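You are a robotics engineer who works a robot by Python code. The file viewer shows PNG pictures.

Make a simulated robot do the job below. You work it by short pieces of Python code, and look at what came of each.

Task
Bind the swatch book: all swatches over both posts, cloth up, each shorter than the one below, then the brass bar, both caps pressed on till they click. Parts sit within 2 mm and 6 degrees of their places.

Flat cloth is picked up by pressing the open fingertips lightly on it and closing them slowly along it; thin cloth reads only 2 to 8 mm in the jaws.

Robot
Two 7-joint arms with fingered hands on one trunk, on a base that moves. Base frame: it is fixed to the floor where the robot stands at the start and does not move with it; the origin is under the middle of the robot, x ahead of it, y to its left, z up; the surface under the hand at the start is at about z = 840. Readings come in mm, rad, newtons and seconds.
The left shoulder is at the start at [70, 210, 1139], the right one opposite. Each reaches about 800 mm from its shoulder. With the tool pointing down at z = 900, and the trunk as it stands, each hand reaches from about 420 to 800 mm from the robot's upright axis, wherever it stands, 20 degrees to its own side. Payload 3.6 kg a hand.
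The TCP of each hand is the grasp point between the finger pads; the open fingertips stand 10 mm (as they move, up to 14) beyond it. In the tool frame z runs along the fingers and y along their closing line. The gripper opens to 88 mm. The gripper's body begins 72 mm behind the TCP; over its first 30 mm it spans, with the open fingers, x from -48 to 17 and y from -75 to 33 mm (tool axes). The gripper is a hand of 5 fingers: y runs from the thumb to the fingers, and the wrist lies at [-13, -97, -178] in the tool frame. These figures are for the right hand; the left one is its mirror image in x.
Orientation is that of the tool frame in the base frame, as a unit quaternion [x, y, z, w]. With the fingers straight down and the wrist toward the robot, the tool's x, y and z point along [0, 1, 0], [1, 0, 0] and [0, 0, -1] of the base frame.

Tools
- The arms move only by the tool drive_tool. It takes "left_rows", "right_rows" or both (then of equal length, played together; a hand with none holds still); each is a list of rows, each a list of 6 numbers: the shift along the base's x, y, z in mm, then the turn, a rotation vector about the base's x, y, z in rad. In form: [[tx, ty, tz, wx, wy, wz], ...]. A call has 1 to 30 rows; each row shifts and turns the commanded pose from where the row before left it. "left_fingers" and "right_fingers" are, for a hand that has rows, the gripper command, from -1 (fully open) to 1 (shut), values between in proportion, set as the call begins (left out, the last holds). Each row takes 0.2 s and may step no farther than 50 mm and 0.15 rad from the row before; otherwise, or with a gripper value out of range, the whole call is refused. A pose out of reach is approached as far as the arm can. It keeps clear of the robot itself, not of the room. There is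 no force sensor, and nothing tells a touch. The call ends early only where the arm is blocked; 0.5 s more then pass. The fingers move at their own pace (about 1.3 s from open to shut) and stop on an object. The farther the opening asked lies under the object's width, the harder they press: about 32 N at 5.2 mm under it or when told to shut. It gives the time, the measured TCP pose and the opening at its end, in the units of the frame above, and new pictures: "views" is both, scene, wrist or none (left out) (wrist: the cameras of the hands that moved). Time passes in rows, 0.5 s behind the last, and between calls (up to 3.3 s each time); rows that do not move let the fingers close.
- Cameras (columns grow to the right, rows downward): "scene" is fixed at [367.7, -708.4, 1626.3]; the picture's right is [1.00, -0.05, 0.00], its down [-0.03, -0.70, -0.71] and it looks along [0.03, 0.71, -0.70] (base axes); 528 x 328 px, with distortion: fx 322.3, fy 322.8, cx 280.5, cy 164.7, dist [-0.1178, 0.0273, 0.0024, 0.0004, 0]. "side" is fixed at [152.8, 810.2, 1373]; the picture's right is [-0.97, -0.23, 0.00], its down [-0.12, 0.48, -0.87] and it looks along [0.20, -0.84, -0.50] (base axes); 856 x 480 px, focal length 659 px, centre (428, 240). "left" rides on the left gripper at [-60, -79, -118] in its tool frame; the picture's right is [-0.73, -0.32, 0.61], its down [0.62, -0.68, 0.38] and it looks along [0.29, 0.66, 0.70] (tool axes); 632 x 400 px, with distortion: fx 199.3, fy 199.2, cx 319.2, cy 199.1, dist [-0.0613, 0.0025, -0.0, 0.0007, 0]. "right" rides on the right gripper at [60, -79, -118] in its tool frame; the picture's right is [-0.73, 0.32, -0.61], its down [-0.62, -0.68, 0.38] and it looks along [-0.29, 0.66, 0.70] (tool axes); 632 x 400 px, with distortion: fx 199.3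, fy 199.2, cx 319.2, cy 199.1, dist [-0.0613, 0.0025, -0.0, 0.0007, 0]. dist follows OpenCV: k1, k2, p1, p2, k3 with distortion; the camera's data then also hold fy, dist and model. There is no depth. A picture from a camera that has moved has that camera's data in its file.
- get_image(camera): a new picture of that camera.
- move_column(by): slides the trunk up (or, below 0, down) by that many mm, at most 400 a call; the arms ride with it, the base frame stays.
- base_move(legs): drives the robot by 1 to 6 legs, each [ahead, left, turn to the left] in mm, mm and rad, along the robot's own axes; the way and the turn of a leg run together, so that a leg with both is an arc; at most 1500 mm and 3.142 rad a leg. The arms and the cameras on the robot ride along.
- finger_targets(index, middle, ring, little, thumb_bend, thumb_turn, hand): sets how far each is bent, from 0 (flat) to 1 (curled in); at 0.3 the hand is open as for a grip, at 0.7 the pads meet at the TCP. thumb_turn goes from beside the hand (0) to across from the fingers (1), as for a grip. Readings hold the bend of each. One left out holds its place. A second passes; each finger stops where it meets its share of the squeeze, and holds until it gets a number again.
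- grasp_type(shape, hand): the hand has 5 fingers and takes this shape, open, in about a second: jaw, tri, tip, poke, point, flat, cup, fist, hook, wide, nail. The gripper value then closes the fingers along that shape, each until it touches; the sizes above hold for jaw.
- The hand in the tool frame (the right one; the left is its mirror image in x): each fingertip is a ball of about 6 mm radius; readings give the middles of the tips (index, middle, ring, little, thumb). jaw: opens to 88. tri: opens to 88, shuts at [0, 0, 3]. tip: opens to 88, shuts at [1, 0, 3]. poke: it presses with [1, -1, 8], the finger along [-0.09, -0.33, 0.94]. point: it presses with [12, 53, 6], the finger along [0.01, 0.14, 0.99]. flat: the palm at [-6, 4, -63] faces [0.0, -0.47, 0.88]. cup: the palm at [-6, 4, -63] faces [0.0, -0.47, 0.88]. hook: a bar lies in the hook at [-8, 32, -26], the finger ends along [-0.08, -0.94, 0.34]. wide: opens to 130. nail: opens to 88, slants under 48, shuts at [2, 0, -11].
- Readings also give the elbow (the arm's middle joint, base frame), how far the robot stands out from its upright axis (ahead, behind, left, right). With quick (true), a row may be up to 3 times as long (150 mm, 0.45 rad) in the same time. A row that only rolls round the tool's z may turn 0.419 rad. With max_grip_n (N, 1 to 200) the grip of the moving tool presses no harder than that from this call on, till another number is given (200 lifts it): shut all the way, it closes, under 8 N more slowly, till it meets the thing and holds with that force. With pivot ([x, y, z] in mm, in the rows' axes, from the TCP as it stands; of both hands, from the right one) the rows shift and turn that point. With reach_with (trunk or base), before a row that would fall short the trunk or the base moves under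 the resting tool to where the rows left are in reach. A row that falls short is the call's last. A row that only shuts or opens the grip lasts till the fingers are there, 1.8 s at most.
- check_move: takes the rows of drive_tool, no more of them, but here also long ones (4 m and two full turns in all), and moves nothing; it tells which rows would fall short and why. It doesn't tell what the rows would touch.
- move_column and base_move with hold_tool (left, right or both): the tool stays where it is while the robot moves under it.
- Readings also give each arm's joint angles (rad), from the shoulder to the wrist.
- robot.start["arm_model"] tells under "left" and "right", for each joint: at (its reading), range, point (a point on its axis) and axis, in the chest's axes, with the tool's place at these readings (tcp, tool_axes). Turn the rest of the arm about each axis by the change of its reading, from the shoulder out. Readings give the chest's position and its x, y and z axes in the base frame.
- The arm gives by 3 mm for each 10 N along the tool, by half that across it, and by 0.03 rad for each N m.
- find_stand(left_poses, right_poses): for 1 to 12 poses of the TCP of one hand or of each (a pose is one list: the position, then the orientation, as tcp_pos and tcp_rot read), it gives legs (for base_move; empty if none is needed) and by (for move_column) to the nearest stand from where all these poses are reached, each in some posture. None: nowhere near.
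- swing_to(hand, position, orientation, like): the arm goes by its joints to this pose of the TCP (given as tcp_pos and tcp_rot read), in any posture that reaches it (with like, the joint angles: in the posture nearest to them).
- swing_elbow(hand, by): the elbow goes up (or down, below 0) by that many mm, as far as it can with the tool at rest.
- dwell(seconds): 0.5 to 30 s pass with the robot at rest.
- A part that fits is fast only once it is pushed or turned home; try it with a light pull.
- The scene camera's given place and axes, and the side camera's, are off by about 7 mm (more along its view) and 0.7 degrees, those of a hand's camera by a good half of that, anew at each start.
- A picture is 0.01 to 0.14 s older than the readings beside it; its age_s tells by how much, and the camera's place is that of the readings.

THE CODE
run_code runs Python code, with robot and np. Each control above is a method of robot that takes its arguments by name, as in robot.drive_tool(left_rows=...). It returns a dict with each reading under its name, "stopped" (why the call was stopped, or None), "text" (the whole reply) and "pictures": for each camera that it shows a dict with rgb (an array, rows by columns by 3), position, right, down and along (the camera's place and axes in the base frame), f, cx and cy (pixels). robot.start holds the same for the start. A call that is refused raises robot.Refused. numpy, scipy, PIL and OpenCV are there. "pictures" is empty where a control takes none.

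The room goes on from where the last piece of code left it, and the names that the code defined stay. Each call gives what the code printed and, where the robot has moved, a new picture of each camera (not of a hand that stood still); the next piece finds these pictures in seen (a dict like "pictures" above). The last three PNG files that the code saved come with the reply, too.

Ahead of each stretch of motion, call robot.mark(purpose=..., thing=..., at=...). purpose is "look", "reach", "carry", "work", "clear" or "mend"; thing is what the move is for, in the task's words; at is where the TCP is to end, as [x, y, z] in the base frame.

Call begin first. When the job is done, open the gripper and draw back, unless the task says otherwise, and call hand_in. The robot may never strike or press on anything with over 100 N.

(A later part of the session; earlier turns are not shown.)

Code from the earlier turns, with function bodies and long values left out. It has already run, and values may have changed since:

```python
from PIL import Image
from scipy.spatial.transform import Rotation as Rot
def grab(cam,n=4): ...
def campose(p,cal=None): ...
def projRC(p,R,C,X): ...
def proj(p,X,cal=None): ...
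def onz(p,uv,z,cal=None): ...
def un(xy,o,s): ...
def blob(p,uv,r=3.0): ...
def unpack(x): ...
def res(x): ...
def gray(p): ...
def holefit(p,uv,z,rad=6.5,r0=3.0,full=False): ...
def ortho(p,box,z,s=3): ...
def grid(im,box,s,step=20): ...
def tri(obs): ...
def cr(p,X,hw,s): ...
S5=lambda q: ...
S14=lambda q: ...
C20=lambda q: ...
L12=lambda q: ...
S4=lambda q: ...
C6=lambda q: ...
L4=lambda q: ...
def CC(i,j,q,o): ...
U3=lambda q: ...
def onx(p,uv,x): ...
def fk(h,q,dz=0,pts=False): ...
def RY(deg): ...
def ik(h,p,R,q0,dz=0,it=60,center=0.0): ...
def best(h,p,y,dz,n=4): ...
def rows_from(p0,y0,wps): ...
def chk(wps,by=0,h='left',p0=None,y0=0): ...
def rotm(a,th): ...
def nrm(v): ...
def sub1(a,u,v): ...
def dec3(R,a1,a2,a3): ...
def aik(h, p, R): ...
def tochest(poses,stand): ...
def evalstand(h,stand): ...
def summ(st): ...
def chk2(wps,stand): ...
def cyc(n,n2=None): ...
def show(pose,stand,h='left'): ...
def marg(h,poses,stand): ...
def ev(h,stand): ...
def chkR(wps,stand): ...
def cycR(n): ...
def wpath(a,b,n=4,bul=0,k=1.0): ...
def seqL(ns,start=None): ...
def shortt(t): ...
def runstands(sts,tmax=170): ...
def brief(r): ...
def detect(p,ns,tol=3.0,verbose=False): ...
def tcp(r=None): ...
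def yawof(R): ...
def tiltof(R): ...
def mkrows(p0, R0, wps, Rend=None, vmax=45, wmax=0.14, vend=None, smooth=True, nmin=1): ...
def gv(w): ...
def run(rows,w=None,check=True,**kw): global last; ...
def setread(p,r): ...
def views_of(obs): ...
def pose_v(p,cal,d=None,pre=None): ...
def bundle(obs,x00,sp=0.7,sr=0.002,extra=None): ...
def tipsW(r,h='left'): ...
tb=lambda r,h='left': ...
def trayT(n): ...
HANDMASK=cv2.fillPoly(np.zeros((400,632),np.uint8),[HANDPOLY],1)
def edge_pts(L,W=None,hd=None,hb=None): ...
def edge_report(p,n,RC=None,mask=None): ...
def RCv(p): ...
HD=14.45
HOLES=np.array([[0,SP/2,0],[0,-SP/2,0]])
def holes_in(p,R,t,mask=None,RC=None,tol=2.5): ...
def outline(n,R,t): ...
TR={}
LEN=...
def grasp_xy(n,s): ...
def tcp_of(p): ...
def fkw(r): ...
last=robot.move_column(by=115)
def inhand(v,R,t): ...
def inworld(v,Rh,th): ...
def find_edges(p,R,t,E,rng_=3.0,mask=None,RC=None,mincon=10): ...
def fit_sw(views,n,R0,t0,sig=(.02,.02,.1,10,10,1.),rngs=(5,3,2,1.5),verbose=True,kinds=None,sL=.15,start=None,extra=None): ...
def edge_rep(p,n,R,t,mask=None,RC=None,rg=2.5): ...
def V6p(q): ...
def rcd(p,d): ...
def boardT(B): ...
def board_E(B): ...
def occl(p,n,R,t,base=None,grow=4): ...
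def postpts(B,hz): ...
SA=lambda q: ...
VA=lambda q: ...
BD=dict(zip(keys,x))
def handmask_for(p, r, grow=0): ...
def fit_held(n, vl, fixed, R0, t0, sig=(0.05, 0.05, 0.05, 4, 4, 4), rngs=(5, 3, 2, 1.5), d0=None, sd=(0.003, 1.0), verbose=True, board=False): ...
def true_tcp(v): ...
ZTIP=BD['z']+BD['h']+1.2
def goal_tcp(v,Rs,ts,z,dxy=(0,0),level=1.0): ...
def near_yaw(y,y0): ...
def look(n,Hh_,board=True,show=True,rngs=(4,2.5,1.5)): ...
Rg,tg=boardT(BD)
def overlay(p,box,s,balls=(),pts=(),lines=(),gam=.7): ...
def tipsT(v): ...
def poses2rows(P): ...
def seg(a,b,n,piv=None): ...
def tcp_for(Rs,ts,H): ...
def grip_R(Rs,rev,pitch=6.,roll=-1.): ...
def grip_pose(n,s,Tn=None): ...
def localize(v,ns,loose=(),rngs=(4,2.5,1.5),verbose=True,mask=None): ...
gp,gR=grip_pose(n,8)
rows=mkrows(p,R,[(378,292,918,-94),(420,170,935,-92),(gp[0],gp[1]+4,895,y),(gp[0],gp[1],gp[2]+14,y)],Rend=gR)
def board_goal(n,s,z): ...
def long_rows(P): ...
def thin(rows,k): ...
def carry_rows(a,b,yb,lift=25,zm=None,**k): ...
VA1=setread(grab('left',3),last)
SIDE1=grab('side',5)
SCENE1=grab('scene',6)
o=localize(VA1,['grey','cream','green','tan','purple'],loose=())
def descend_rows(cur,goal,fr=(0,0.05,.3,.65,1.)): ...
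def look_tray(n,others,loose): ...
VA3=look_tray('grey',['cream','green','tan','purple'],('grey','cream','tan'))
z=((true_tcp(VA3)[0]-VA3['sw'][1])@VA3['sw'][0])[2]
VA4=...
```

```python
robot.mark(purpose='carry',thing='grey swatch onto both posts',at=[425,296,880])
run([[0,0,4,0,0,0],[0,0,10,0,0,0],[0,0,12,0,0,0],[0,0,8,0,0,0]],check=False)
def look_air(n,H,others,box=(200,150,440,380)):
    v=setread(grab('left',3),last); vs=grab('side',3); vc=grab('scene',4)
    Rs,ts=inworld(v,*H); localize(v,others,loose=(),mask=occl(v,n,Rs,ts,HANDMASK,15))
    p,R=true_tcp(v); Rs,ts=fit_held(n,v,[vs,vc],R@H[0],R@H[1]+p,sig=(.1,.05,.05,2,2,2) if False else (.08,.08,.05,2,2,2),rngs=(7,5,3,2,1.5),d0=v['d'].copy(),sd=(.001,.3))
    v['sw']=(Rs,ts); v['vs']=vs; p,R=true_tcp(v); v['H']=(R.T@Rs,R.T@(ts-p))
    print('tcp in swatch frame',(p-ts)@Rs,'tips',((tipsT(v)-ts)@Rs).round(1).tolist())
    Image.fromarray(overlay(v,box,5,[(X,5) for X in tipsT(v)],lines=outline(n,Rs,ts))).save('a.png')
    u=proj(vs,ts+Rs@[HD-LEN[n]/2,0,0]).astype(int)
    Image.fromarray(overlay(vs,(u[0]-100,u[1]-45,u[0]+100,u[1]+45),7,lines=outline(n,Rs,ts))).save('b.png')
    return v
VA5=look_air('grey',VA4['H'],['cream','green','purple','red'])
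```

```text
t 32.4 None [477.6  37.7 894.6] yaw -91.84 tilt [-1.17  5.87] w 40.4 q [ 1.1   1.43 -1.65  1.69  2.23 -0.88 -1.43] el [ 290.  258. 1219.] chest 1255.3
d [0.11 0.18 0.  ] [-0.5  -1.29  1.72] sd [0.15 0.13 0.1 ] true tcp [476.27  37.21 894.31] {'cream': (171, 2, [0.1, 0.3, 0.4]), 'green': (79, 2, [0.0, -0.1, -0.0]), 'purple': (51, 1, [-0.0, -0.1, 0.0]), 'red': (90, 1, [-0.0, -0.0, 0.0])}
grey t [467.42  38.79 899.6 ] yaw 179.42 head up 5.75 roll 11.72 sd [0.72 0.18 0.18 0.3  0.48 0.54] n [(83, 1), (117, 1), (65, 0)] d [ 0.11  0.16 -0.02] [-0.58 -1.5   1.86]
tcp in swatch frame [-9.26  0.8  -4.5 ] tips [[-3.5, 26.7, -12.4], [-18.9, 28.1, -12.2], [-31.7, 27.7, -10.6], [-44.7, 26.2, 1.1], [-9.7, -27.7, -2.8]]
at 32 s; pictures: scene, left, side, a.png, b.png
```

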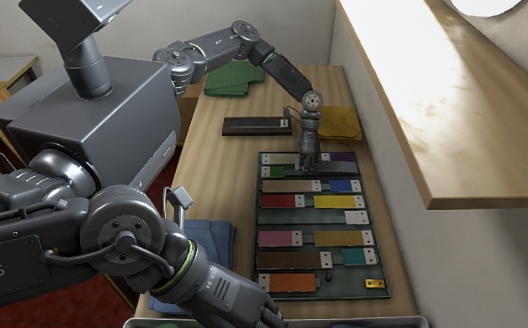

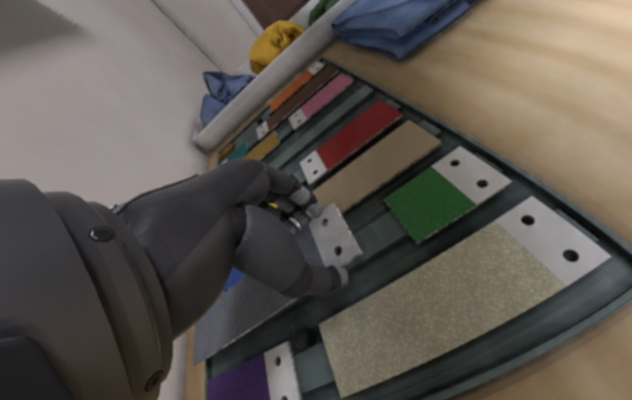

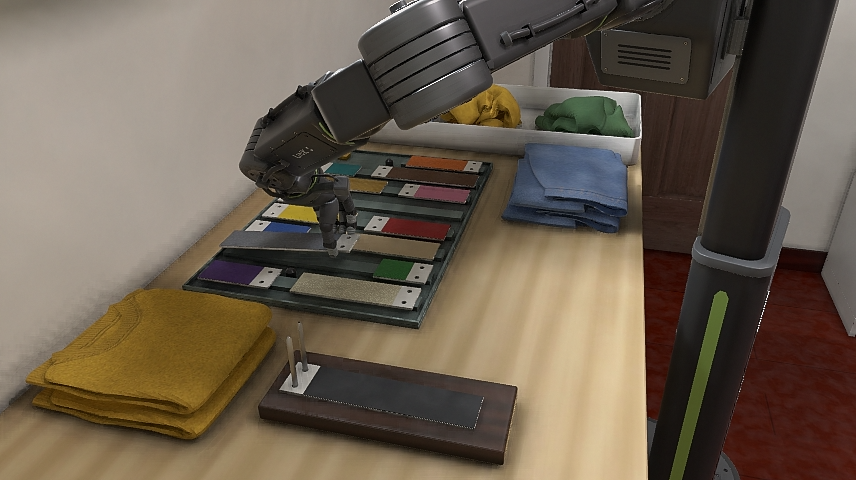

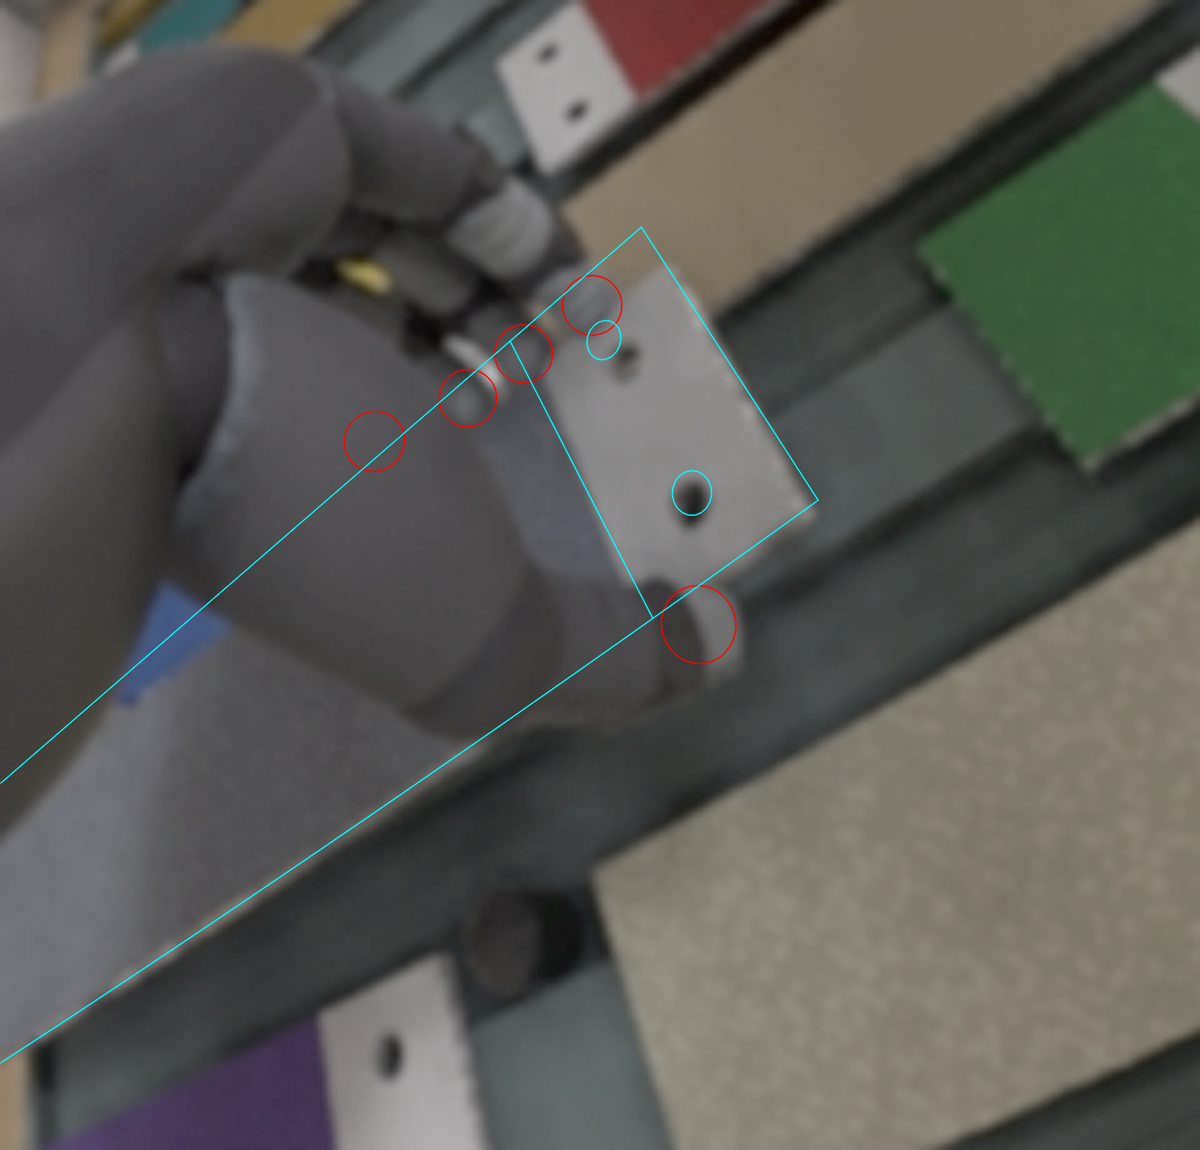

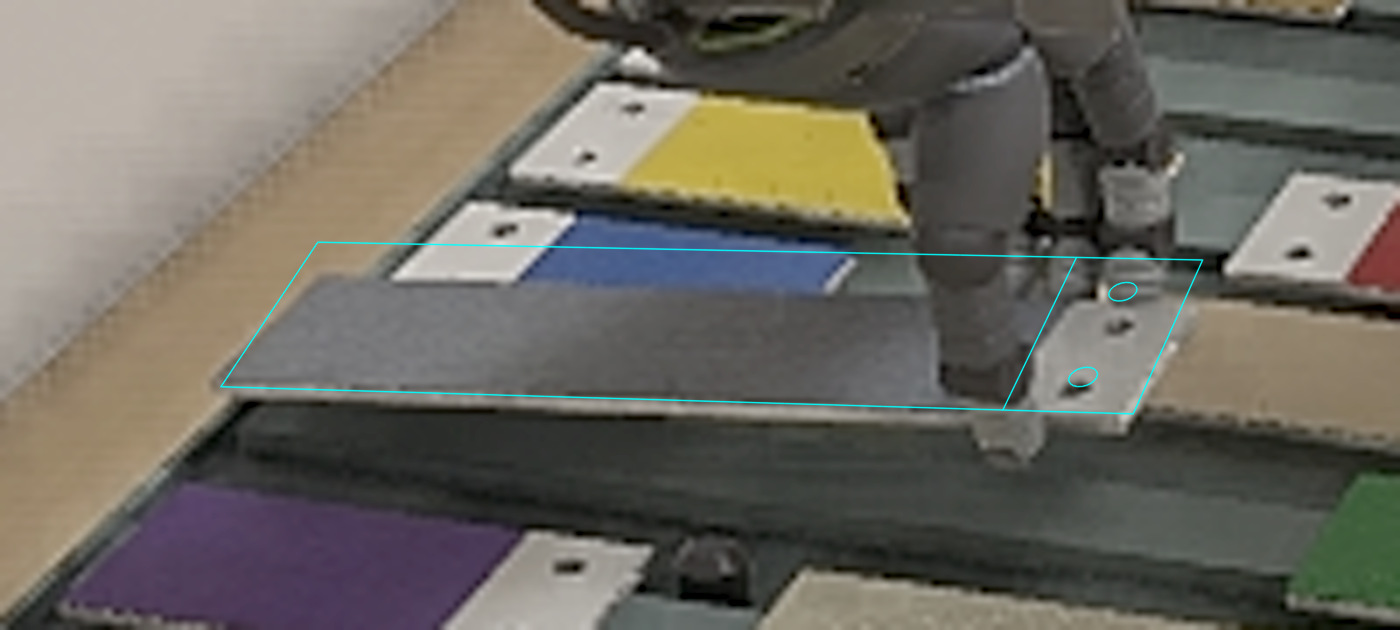

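```python
def support(n,Rs,ts,v,fixed):
    sc_=0
    for p in [v]+fixed:
        if p['name']=='scene': continue
        RC=rcd(v,v['d']) if p is v else campose(p); mk=HANDMASK if p is v else handmask_for(p,v['r']); E=edge_pts(LEN[n])
        uv,nn,con,near=find_edges(p,Rs,ts,E,1.8,mk,RC); ok=np.isfinite(uv[:,0])
        e=((projRC(p,*RC,np.c_[E[:,:2],np.zeros(len(E))]@Rs.T+ts)-uv)*nn).sum(1)[ok]
        sc_+=np.exp(-(e/.7)**2).sum()+sum(10*np.exp(-np.sum((projRC(p,*RC,Rs@HOLES[i]+ts)-u)**2)) for i,u in holes_in(p,Rs,ts,mk,RC,1.5))
    return sc_
def fit_multi(n,v,fixed,H,pitches=(0,3,6),d0=None,sd=(.003,1.),board=False,rngs=(3.5,2.5,1.5),sig=(.04,.04,.04,1.5,1.5,1.5)):
    d0=np.zeros(6) if d0 is None else d0.copy(); best_=None
    for pt in pitches:
        v['d']=d0.copy(); p,R=true_tcp(v); Rs=R@H[0]; ts=R@H[1]+p; c=p+R@[9,0,2]
        dR=Rot.from_rotvec(-Rs[:,1]*np.radians(pt)).as_matrix()
        a=fit_held(n,v,fixed,dR@Rs,dR@(ts-c)+c,sig=sig,rngs=rngs,d0=d0,sd=sd,verbose=False,board=board)
        s=support(n,*a,v,fixed)
        if best_ is None or s>best_[0]: best_=(s,a,v['d'].copy(),pt)
    s,(Rs,ts),v['d'],pt=best_; v['sw']=(Rs,ts); p,R=true_tcp(v); v['H']=(R.T@Rs,R.T@(ts-p))
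    print(n,'score %.0f (start %d)'%(s,pt),'t',ts,'yaw %.2f'%np.degrees(np.arctan2(Rs[1,0],Rs[0,0])),'head up %.2f roll %.2f'%(np.degrees(np.arcsin(Rs[2,0])),np.degrees(np.arcsin(Rs[2,1]))),'d',np.degrees(v['d'][:3]),v['d'][3:])
    print('   tcp in swatch frame',(p-ts)@Rs,'pitch in hand %.2f'%np.degrees(np.arcsin(R[:,0]@Rs[:,2])),'tips',((tipsT(v)-ts)@Rs).round(1).tolist())
    return Rs,ts
localize(VA5,['cream','green','purple','red'],mask=occl(VA5,'grey',*inworld(VA5,*VA4['H']),HANDMASK,25),loose=('cream',)); d5=VA5['d'].copy()
Rs,ts=fit_multi('grey',VA5,[VA5['vs']],VA4['H'],(3,6,9),d5,(.001,.3))
Vx=setread(grab('left',3),last); print('change',np.abs(Vx['avg']-VA5['avg']).mean(2)[300:380,190:260].max())
Image.fromarray(overlay(VA5,(180,150,420,390),5,[(X,5) for X in tipsT(VA5)],lines=outline('grey',Rs,ts))).save('a.png')
Image.fromarray(overlay(VA5['vs'],(205,200,385,280),8,lines=outline('grey',Rs,ts))).save('b.png')
```

```text
d [0.08 0.19 0.01] [-0.42 -1.01  1.77] sd [0.19 0.15 0.11] true tcp [476.36  37.48 894.37] {'cream': (165, 2, [0.1, 0.5, 0.4]), 'green': (79, 2, [0.0, 0.0, -0.0]), 'purple': (52, 1, [-0.0, 0.0, 0.0]), 'red': (81, 0, [-0.0, -0.0, -0.0])}
grey score 178 (start 6) t [469.03  39.16 894.39] yaw 179.56 head up 5.36 roll 0.09 d [ 0.08  0.16 -0.  ] [-0.41 -1.05  1.82]
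   tcp in swatch frame [-7.31  1.65  0.71] pitch in hand -0.56 tips [[-1.5, 28.6, -1.7], [-16.9, 29.9, -1.4], [-29.7, 29.2, -0.0], [-42.8, 25.4, 11.1], [-7.8, -26.6, -3.4]]
change 5.888888
at 32 s; pictures: a.png, b.png
```

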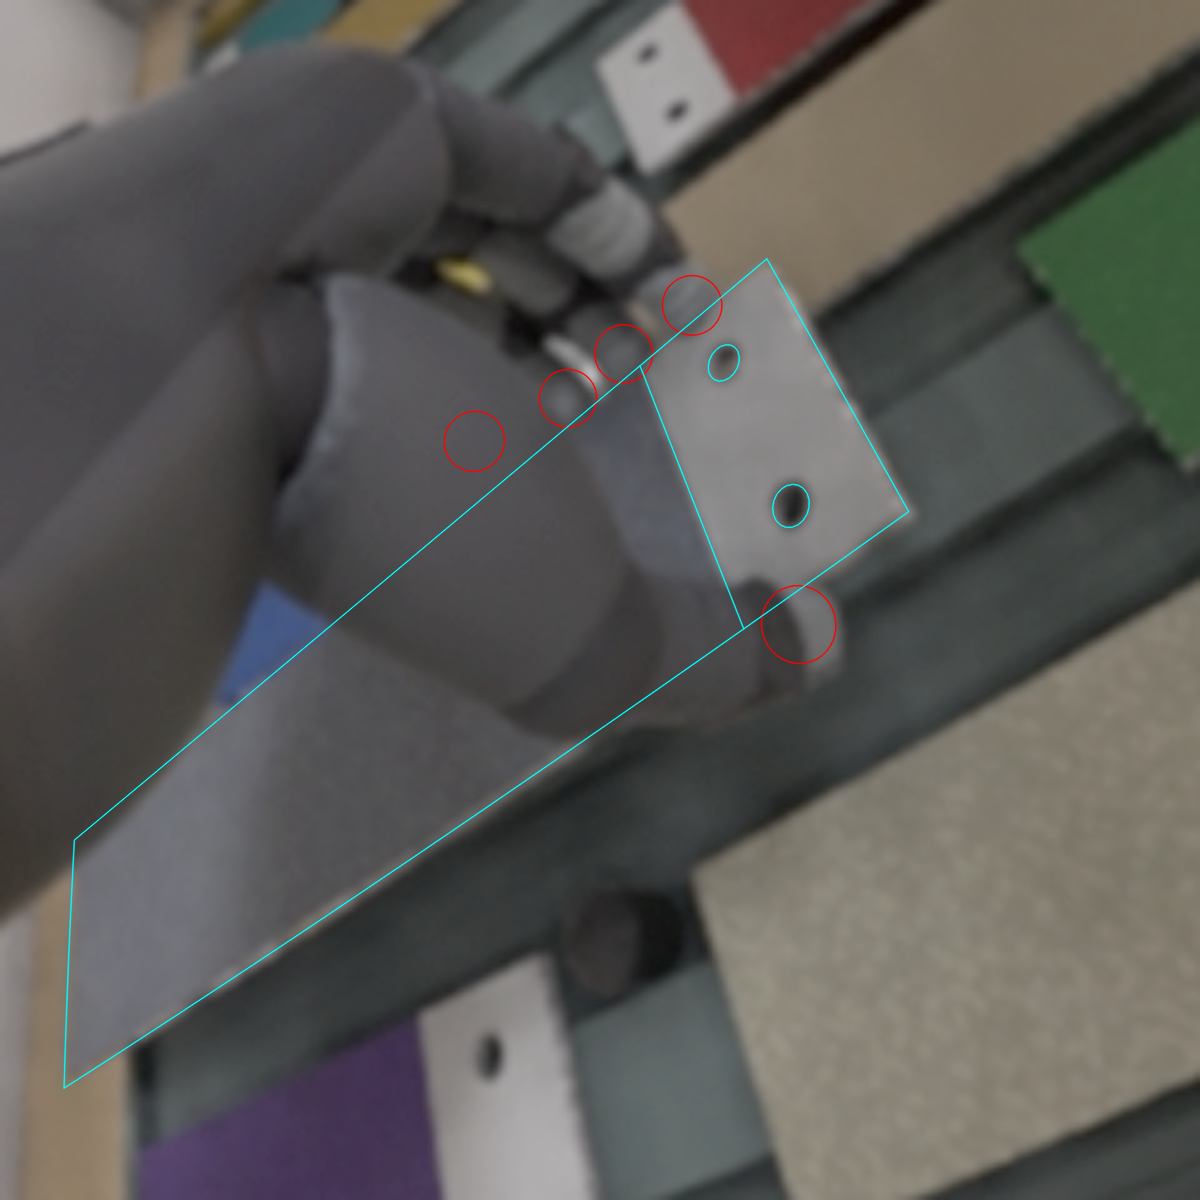

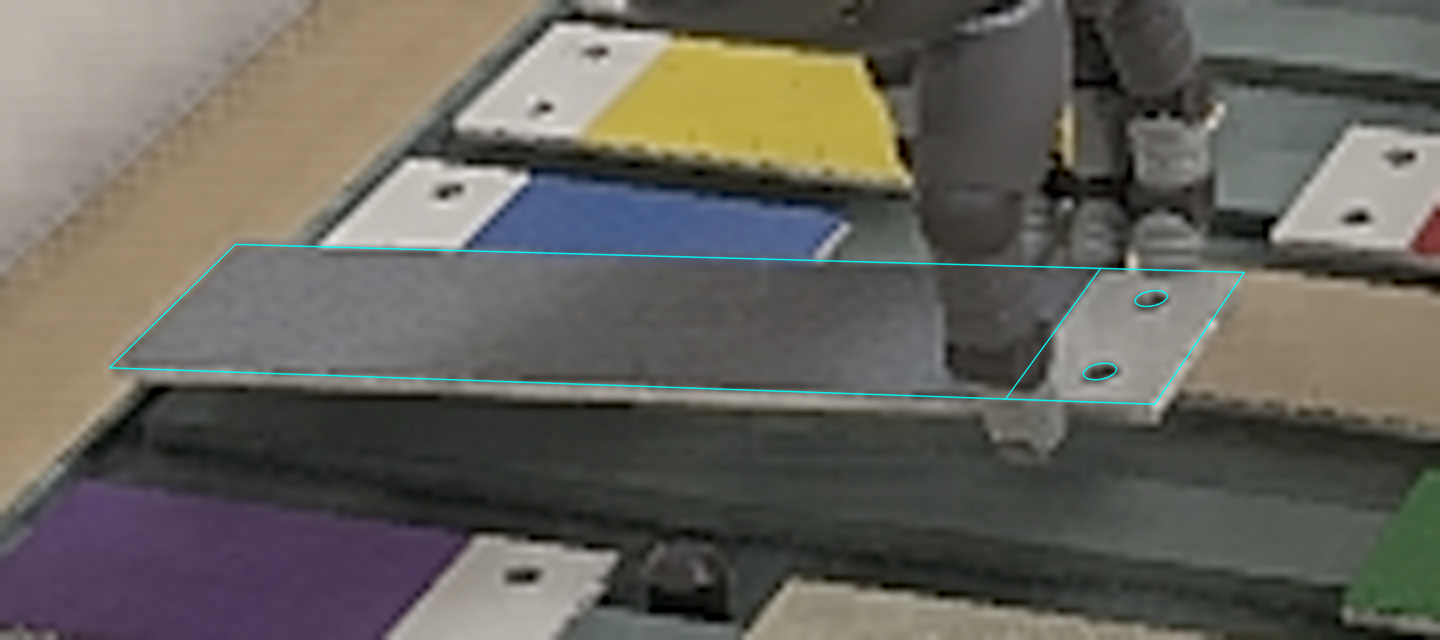

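```python
AIM=np.array([433.05,295.3]); Rg,_=boardT(BD)
def aim_tcp(H,z,dxy=(0,0)): return tcp_for(Rg,np.array([AIM[0]+dxy[0],AIM[1]+dxy[1],z]),H)
def carry_rows(a,b,yb,lift=25,top=14,bul=1e-6,k=1.0,**kw):
    ya=near_yaw(yawof(a[1]),-90); yb=near_yaw(yawof(b[1]),yb)
    s=(a[0][0],a[0][1],a[0][2]+lift,ya); e=(b[0][0],b[0][1],b[0][2]+top*.6,yb)
    w=[np.array(q) for q in wpath(s,e,6,bul=bul,k=k)]
    for i,q in enumerate(w[:-1]): q[2]=s[2]+(b[0][2]+top-s[2])*[.45,.8,1,1,1][i]
    return mkrows(a[0],a[1],([s] if lift else [])+w+[(*b[0],yb)],Rend=b[1],**kw)
def sweep(rows,a,n,H):
    p,R=a; out=[]
    for r in rows:
        p=p+r[:3]; R=Rot.from_rotvec(r[3:]).as_matrix()@R; Rs=R@H[0]; ts=R@H[1]+p
        c=np.array([[HD,24,-3],[HD,-24,-3],[HD-LEN[n],24,-3],[HD-LEN[n],-24,-3]])@Rs.T+ts
        out.append(np.r_[p,yawof(R),c[:,0].max(),c[:,2].min(),c[2:].mean(0)[:2]])
    return np.array(out)
a=true_tcp(VA5); b=aim_tcp(VA5['H'],945.5); print(b[0],yawof(b[1]),np.degrees(tiltof(b[1])))
rows=carry_rows(a,b,90,lift=8,top=22); print(len(rows)); print(sweep(rows,a,'grey',VA5['H'])[::2].round())
print(robot.check_move(left_rows=thin(rows,2)+[[0,0,-62,0,0,0]])['text'].split('\n')[0])
print(robot.check_move(left_rows=rows[:30])['text'].split('\n')[0])
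```

```text
[425.78 297.11 946.21] 87.29797297802843 [ 0.81 -0.6  -0.  ]
25
[[478.  38. 911. -91. 665. 890. 665.  43.]
 [498.  48. 924. -76. 684. 904. 677.  98.]
 [517.  61. 933. -61. 688. 916. 676. 159.]
 [534.  83. 947. -45. 678. 933. 661. 221.]
 [543. 110. 957. -29. 649. 947. 628. 278.]
 [546. 141. 966. -13. 606. 960. 582. 326.]
 [546. 174. 968.   3. 570. 963. 531. 360.]
 [535. 206. 968.  19. 563. 963. 470. 382.]
 [519. 235. 968.  34. 550. 963. 408. 386.]
 [495. 262. 968.  50. 526. 964. 347. 377.]
 [468. 280. 968.  66. 496. 964. 294. 350.]
 [437. 293. 965.  82. 461. 961. 250. 313.]
 [426. 297. 946.  87. 448. 942. 238. 299.]]
every row is in reach
every row is in reach
at 32 s; pictures: scene, side
```

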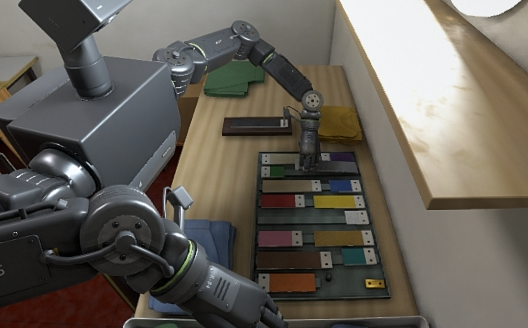

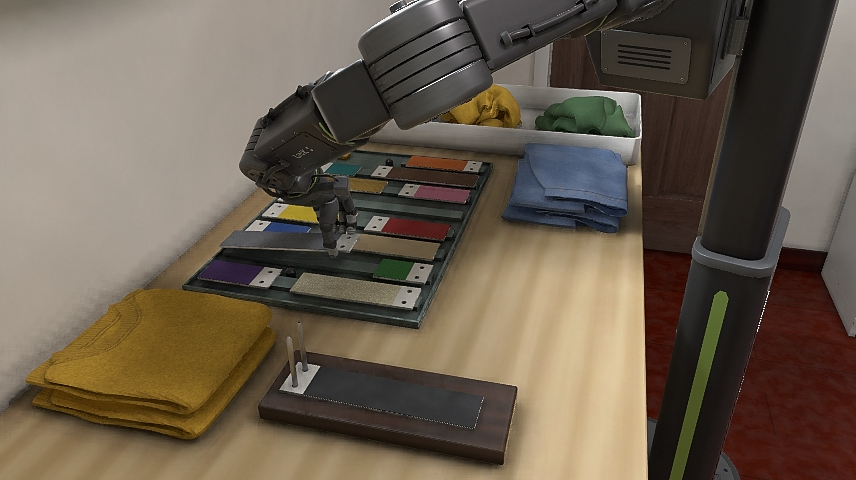

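```python
run(rows,check=False)
def look_board(n,H,pitches=(0,3),board=True):
    v=setread(grab('left',3),last); vs=grab('side',3); vc=grab('scene',5); v['vs']=vs; v['vc']=vc
    d0=np.r_[0,0,0,(np.array(last['left_tcp_pos'])-tcp_of(v)[0])*.5]
    Rs,ts=fit_multi(n,v,[vs,vc],H,pitches,d0,(.003,1.5),board,rngs=(5,3.5,2.5,1.5),sig=(.04,.04,.04,2,2,2))
    c=ts-Rs[:,2]*1.5; print('   off aim',c[:2]-AIM,'height of underside over tips %.1f'%(ts[2]-3-ZTIP),'yaw err %.2f'%(np.degrees(np.arctan2(Rs[1,0],Rs[0,0])-BD['yaw'])))
    ln=outline(n,Rs,ts); pl=[np.linspace(a,b,5) for a,b in zip(postpts(BD,BD['h']-3),postpts(BD,BD['h']+1.2))]
    Image.fromarray(np.hstack([overlay(v,(240,170,400,330),5,lines=ln+pl),overlay(vs,(262,295,362,395),8,lines=ln+pl)])).save('a.png')
    return v
BD['x'],BD['y']=433.3,295.4
VB1=look_board('grey',VA5['H'])
```

```text
t 37.9 None [427.7 297.7 945.1] yaw 87.94 tilt [ 1.25 -0.37] w 40.1 q [ 0.9   1.85 -1.51  2.04  0.87 -1.37  2.32] el [ 187.  296. 1290.] chest 1254.5
grey score 122 (start 3) t [433.16 299.36 939.78] yaw 2.70 head up 1.53 roll -3.51 d [ 0.04 -0.03  0.15] [ 2.33 -0.35  0.05]
   tcp in swatch frame [-4.05 -1.43  6.37] pitch in hand 1.63 tips [[2.0, 25.5, 6.2], [-10.8, 28.0, 5.2], [-23.1, 23.7, 9.0], [-37.7, 23.6, 19.6], [-6.4, -29.3, 0.4]]
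   off aim [0.16 3.97] height of underside over tips 1.8 yaw err 3.93
at 38 s; pictures: scene, left, side, a.png
```

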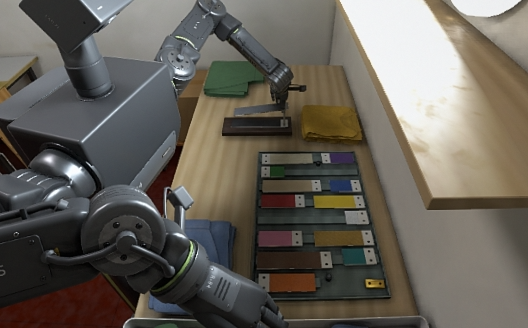

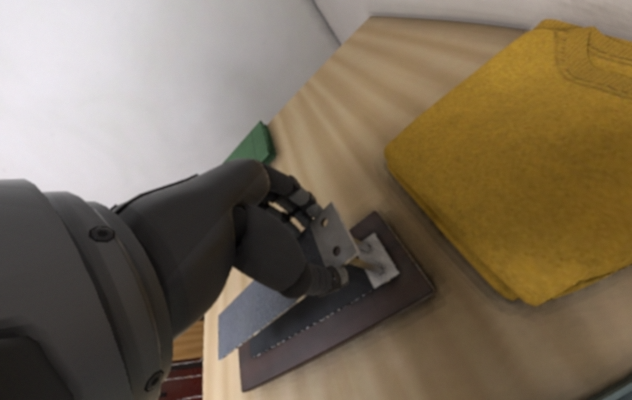

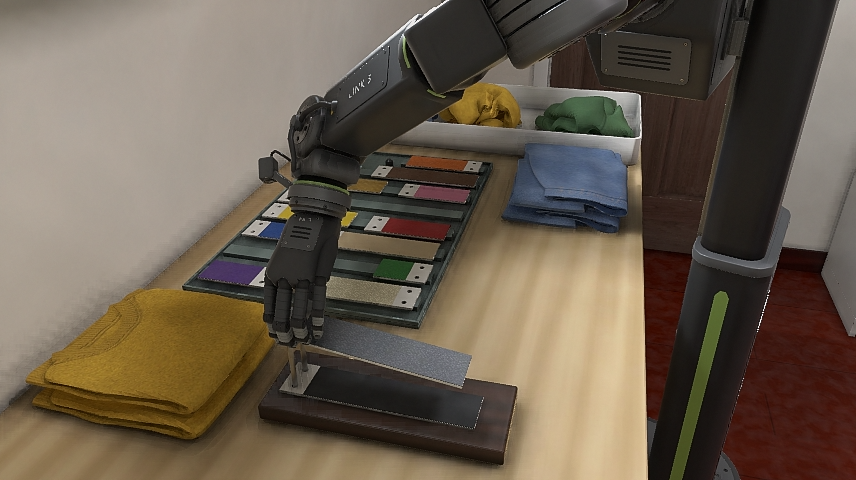

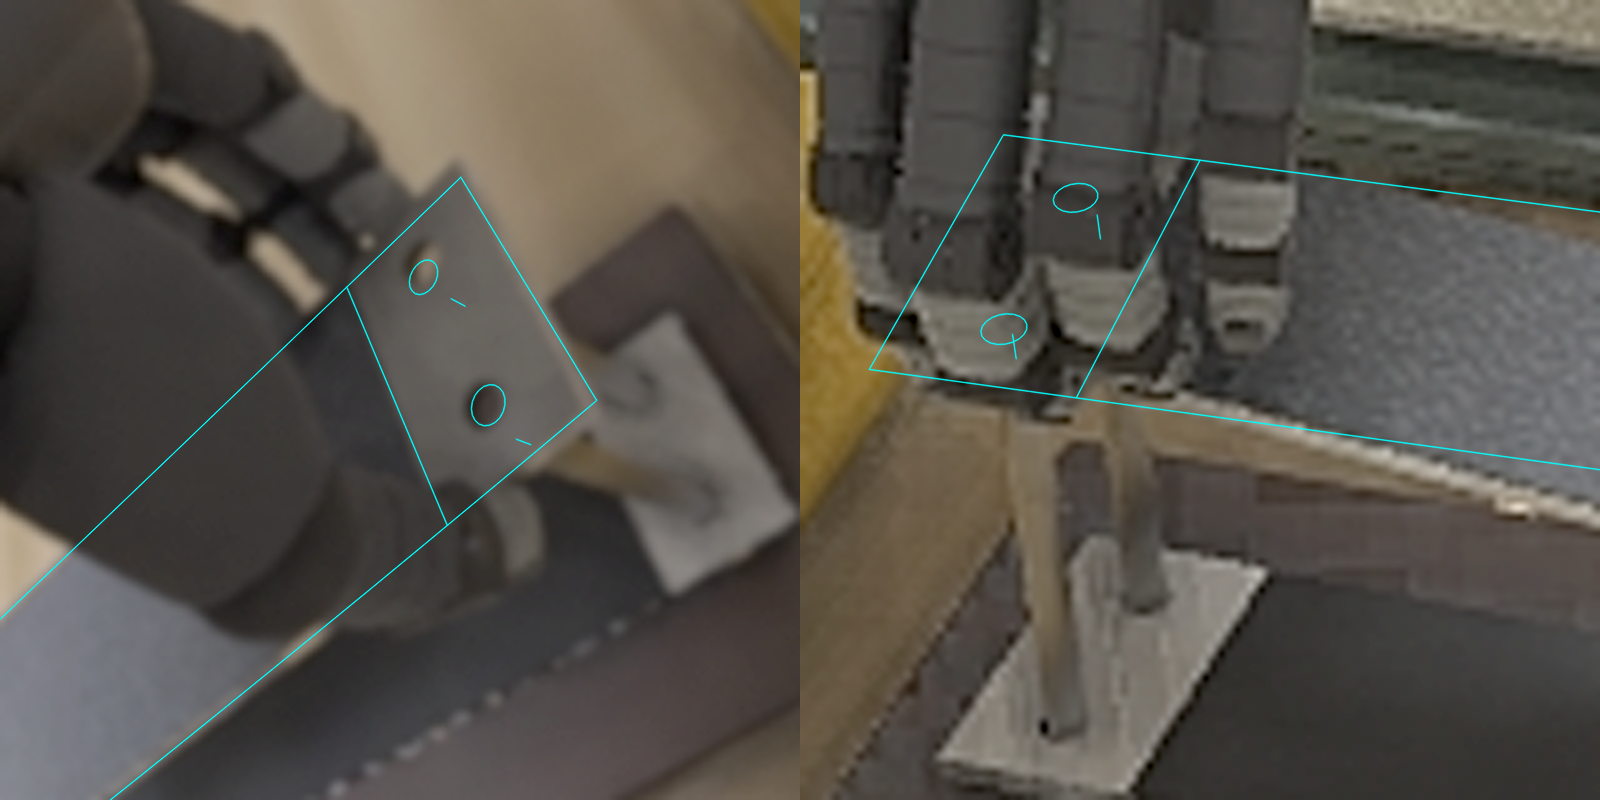

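```python
TR['black']=(Rot.from_euler('z',-2.35,degrees=True).as_matrix(),np.array([433.15,295.6,866.6]))
def stack_localize(v,n,H,below,pitch=0):
    p,R=true_tcp(v); Rs=R@H[0]; ts=R@H[1]+p
    mk=occl(v,n,Rs,ts,HANDMASK,13)
    dR=Rot.from_rotvec(-Rs[:,1]*np.radians(pitch)).as_matrix(); mk=occl(v,n,dR@Rs,ts,mk,1)
    return localize(v,[below],mask=mk,rngs=(5,3,2,1.5))
v=VB1; v['d']=np.zeros(6)
stack_localize(v,'grey',VA5['H'],'black',9); dB=v['d'].copy()
Rs,ts=fit_multi('grey',v,[v['vs'],v['vc']],VA5['H'],(6,8,10,12),dB,(.002,.6),False,rngs=(4,3,2,1.5),sig=(.05,.05,.04,2,2,2))
ln=outline('grey',Rs,ts)
Image.fromarray(overlay(v,(205,190,445,395),6,[(X,5) for X in tipsT(v)],lines=ln+outline('black',*TR['black']))).save('a.png')
Image.fromarray(overlay(v['vs'],(255,300,495,410),6,lines=ln)).save('b.png')
```

```text
d [ 0.01 -0.03  0.01] [ 1.13  0.12 -0.56] sd [0.44 0.56 1.05] true tcp [427.8  298.59 945.5 ] {'black': (46, 0, [-0.0, -0.0, -0.0])}
grey score 189 (start 8) t [434.51 296.62 945.37] yaw -1.75 head up 7.63 roll 0.49 d [0.01 0.08 0.07] [1.55 0.45 0.02]
   tcp in swatch frame [-6.21  2.13  1.54] pitch in hand 7.54 tips [[-2.4, 29.4, -0.9], [-15.5, 30.9, -0.6], [-26.9, 25.9, 4.7], [-40.2, 25.4, 16.8], [-6.8, -26.1, -2.4]]
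at 38 s; pictures: a.png, b.png
```

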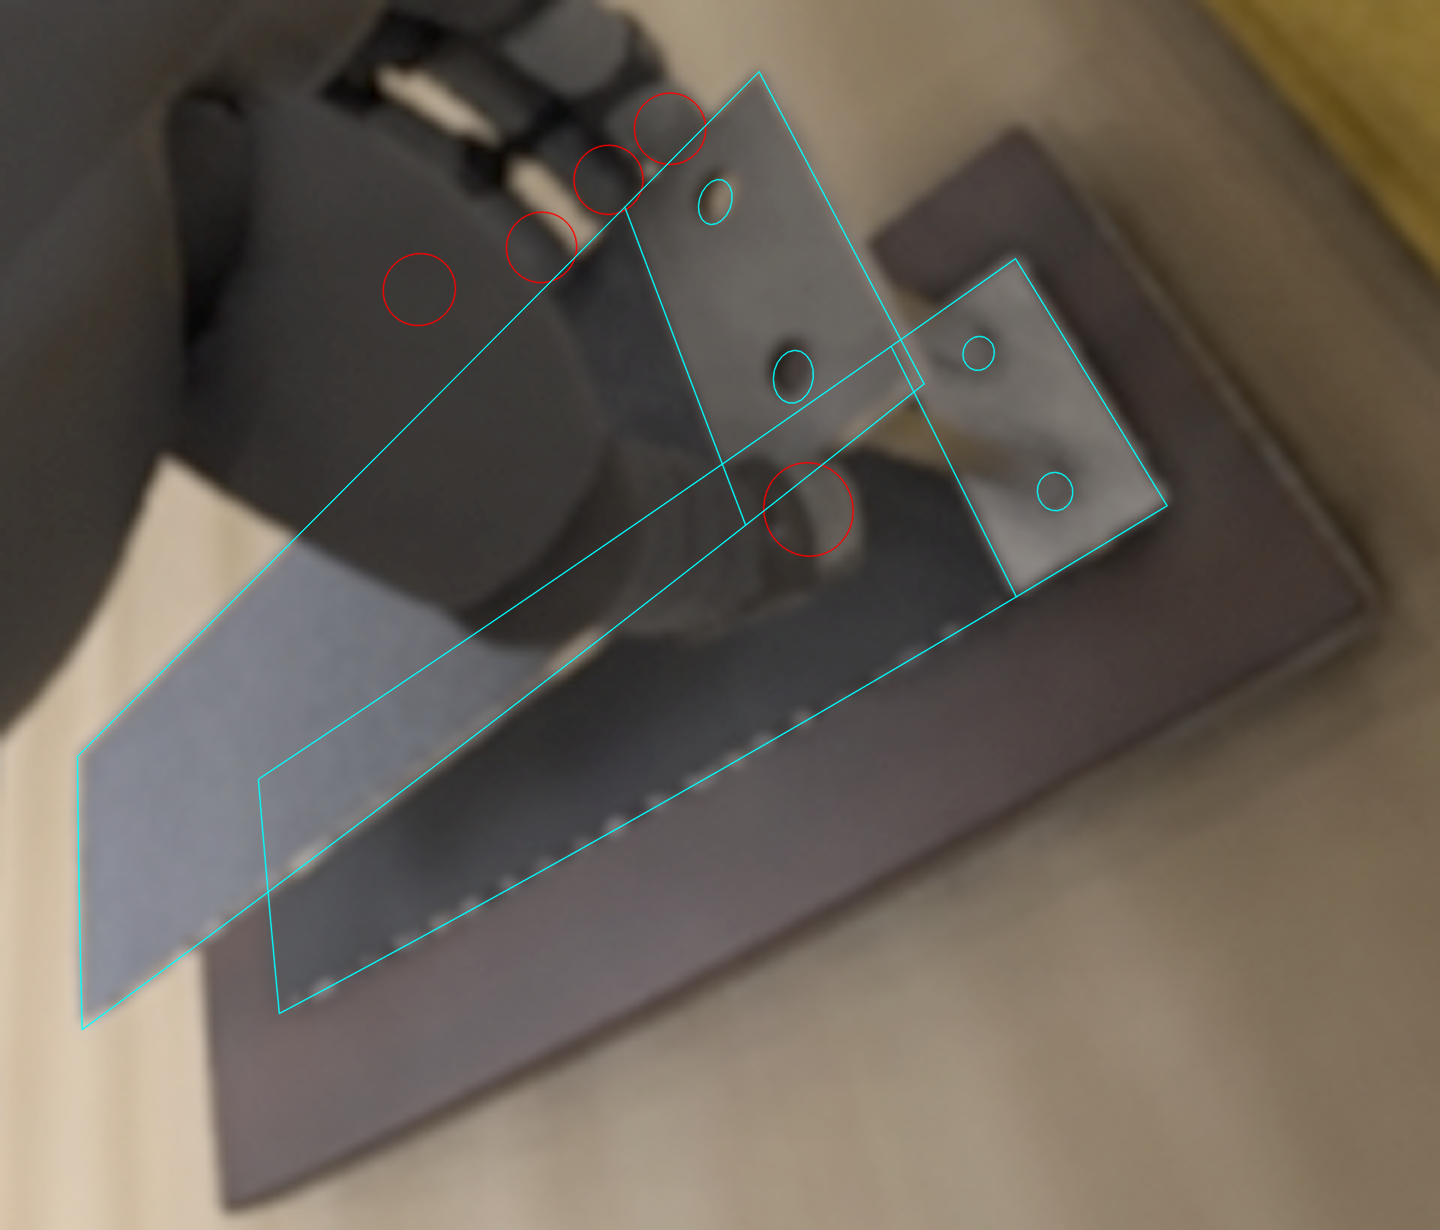

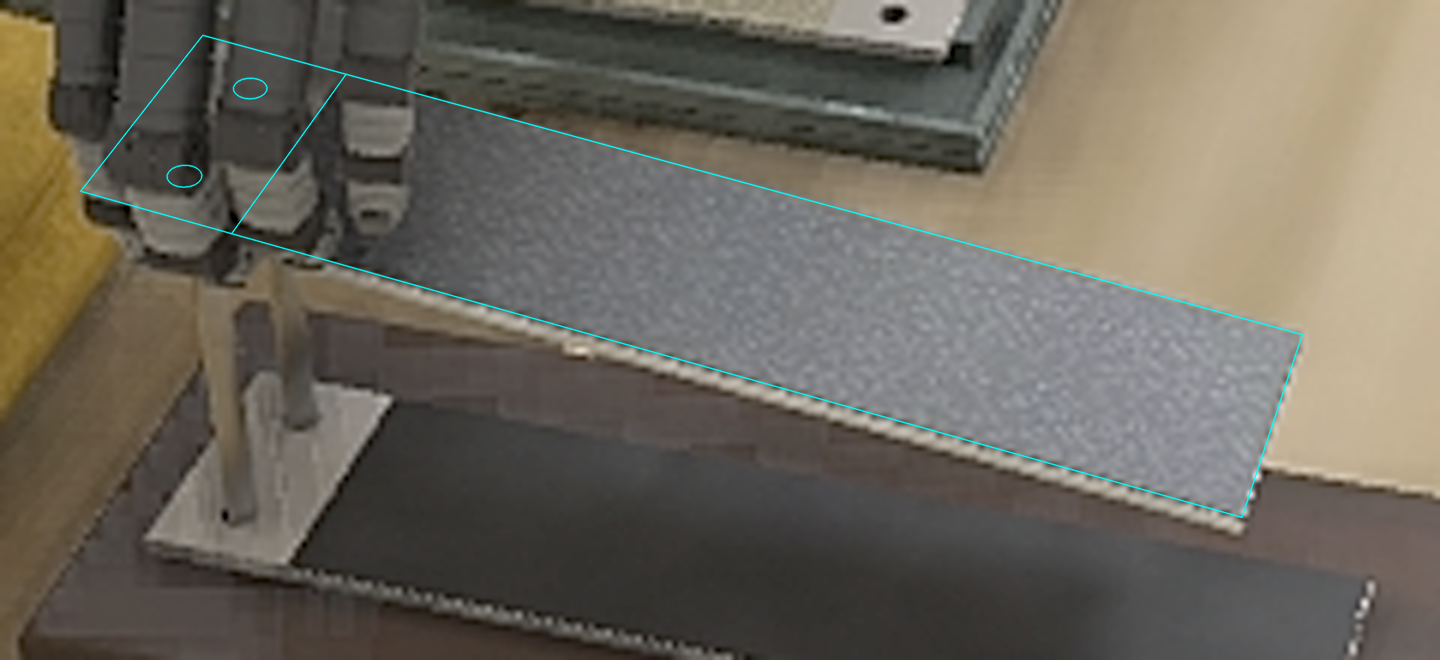

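```python
cur=true_tcp(VB1); H=VB1['H']
def aim2(H,z,pitch=0,dxy=(0,0)):
    R=Rg@Rot.from_euler('y',-pitch,degrees=True).as_matrix()
    return tcp_for(R,np.array([AIM[0]+dxy[0],AIM[1]+dxy[1],z])+R[:,2]*1.5*[1,1,0],H)
for pt in (-1,1,3):
    b=aim2(H,ZTIP+3+3.0,pt); rows=poses2rows([cur]+seg(cur,b,3,H[1]))
    t=robot.check_move(left_rows=rows+[[0,0,-10,0,0,0],[0,0,-45,0,0,0]])['text'].split('\n')[0]; print(pt,t)
    if t.startswith('every'): break
run(rows,check=False)
def look_board(n,H,below,pitches=(0,2,4)):
    v=setread(grab('left',3),last); vs=grab('side',3); vc=grab('scene',5); v['vs']=vs; v['vc']=vc
    v['d']=np.r_[0,0,0,(np.array(last['left_tcp_pos'])-tcp_of(v)[0])*.5]
    Rs,ts=fit_multi(n,v,[vs,vc],H,pitches,v['d'],(.003,1.5),True,rngs=(4,3,2,1.5),sig=(.04,.04,.04,2,2,2))
    c=ts-Rs[:,2]*1.5; print('   off aim',c[:2]-AIM,'height of underside over tips %.1f'%(ts[2]-3-ZTIP),'yaw err %.2f'%(np.degrees(np.arctan2(Rs[1,0],Rs[0,0])-BD['yaw'])))
    ln=outline(n,Rs,ts); pl=[np.linspace(a,b,5) for a,b in zip(postpts(BD,BD['h']-3),postpts(BD,BD['h']+1.2))]
    Image.fromarray(np.hstack([overlay(v,(240,170,420,330),5,lines=ln+pl+outline(below,*TR[below])),overlay(vs,(262,295,362,395),8,lines=ln+pl)])).save('a.png')
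    return v
VB2=look_board('grey',H,'black')
```

```text
-1 every row is in reach
t 39.1 None [424.6 298.6 941.6] yaw 87.82 tilt [1.19 8.35] w 40.3 q [ 0.59  1.79 -1.22  1.94  1.   -1.41  2.22] el [ 218.  288. 1292.] chest 1256.3
grey score 84 (start 2) t [434.56 296.42 939.4 ] yaw -1.25 head up -0.26 roll -4.78 d [ 0.15 -0.11  0.12] [0.64 0.9  2.34]
   tcp in swatch frame [-7.7  -0.21  3.25] pitch in hand 8.05 tips [[-2.8, 28.4, 1.1], [-16.3, 26.0, 4.4], [-29.8, 20.4, 8.8], [-41.5, 21.8, 20.7], [-7.9, -27.3, -1.2]]
   off aim [1.5  0.99] height of underside over tips 1.5 yaw err -0.02
at 39 s; pictures: scene, left, side, a.png
```

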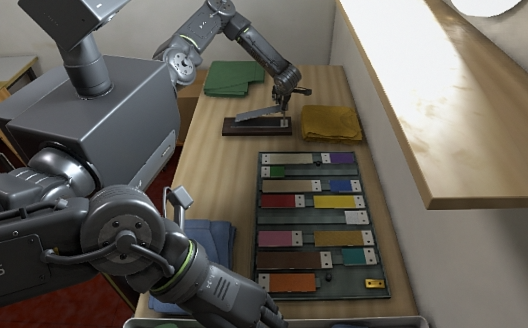

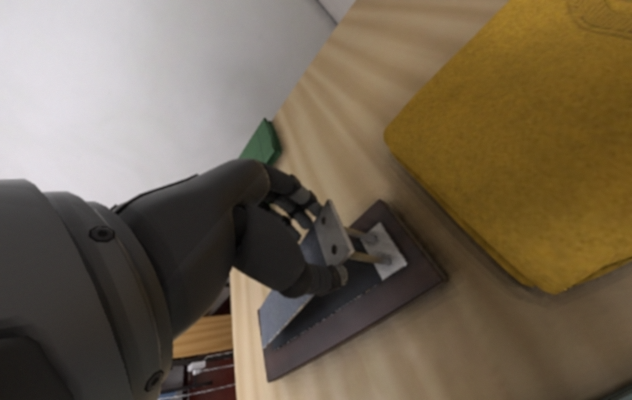

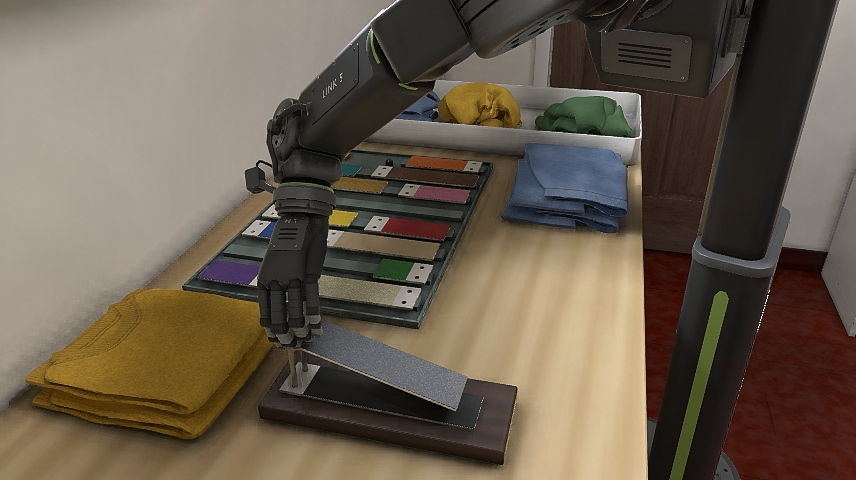

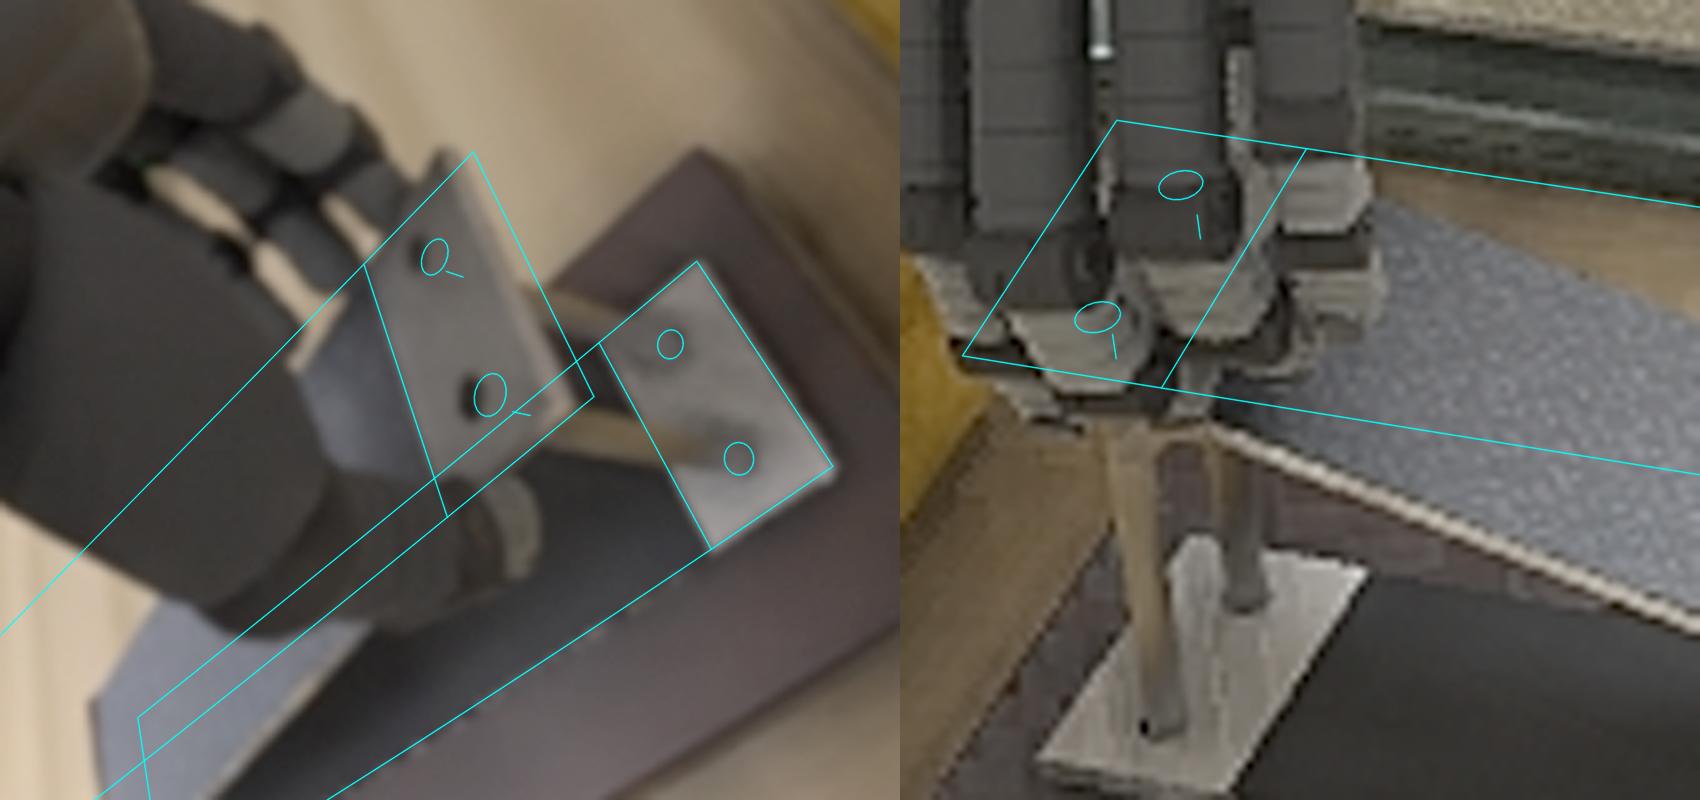

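```python
v=VB2; v['d']=np.r_[0,0,0,(np.array(last['left_tcp_pos'])-tcp_of(v)[0])*.5]
Rs,ts=fit_multi('grey',v,[v['vs'],v['vc']],H,(14,16,18,20,22),v['d'],(.003,1.5),True,rngs=(4,3,2,1.5),sig=(.05,.05,.05,2,2,2))
L=LEN['grey']; print('tail underside',np.array([[HD-L,24.2,-3],[HD-L,-24.2,-3]])@Rs.T+ts,'holes mid',(HOLES-[0,0,1.5])@Rs.T+ts)
ln=outline('grey',Rs,ts)
Image.fromarray(overlay(v,(235,185,445,385),6,[(X,5) for X in tipsT(v)],lines=ln+outline('black',*TR['black']))).save('a.png')
Image.fromarray(overlay(v['vs'],(255,300,495,430),6,lines=ln)).save('b.png')
```

```text
grey score 195 (start 16) t [433.64 296.54 940.17] yaw -2.33 head up 14.64 roll -1.62 d [-0.06 -0.07 -0.15] [1.59 2.56 0.95]
   tcp in swatch frame [-5.4   1.45  2.62] pitch in hand 22.93 tips [[-2.3, 30.0, -2.1], [-14.4, 27.5, 4.6], [-26.1, 21.8, 12.6], [-34.4, 23.7, 27.1], [-5.7, -25.9, -0.3]]
tail underside [[247.19 328.26 887.33]
 [244.87 279.93 888.7 ]] holes mid [[434.67 309.92 938.34]
 [433.37 283.04 939.1 ]]
at 39 s; pictures: a.png, b.png
```

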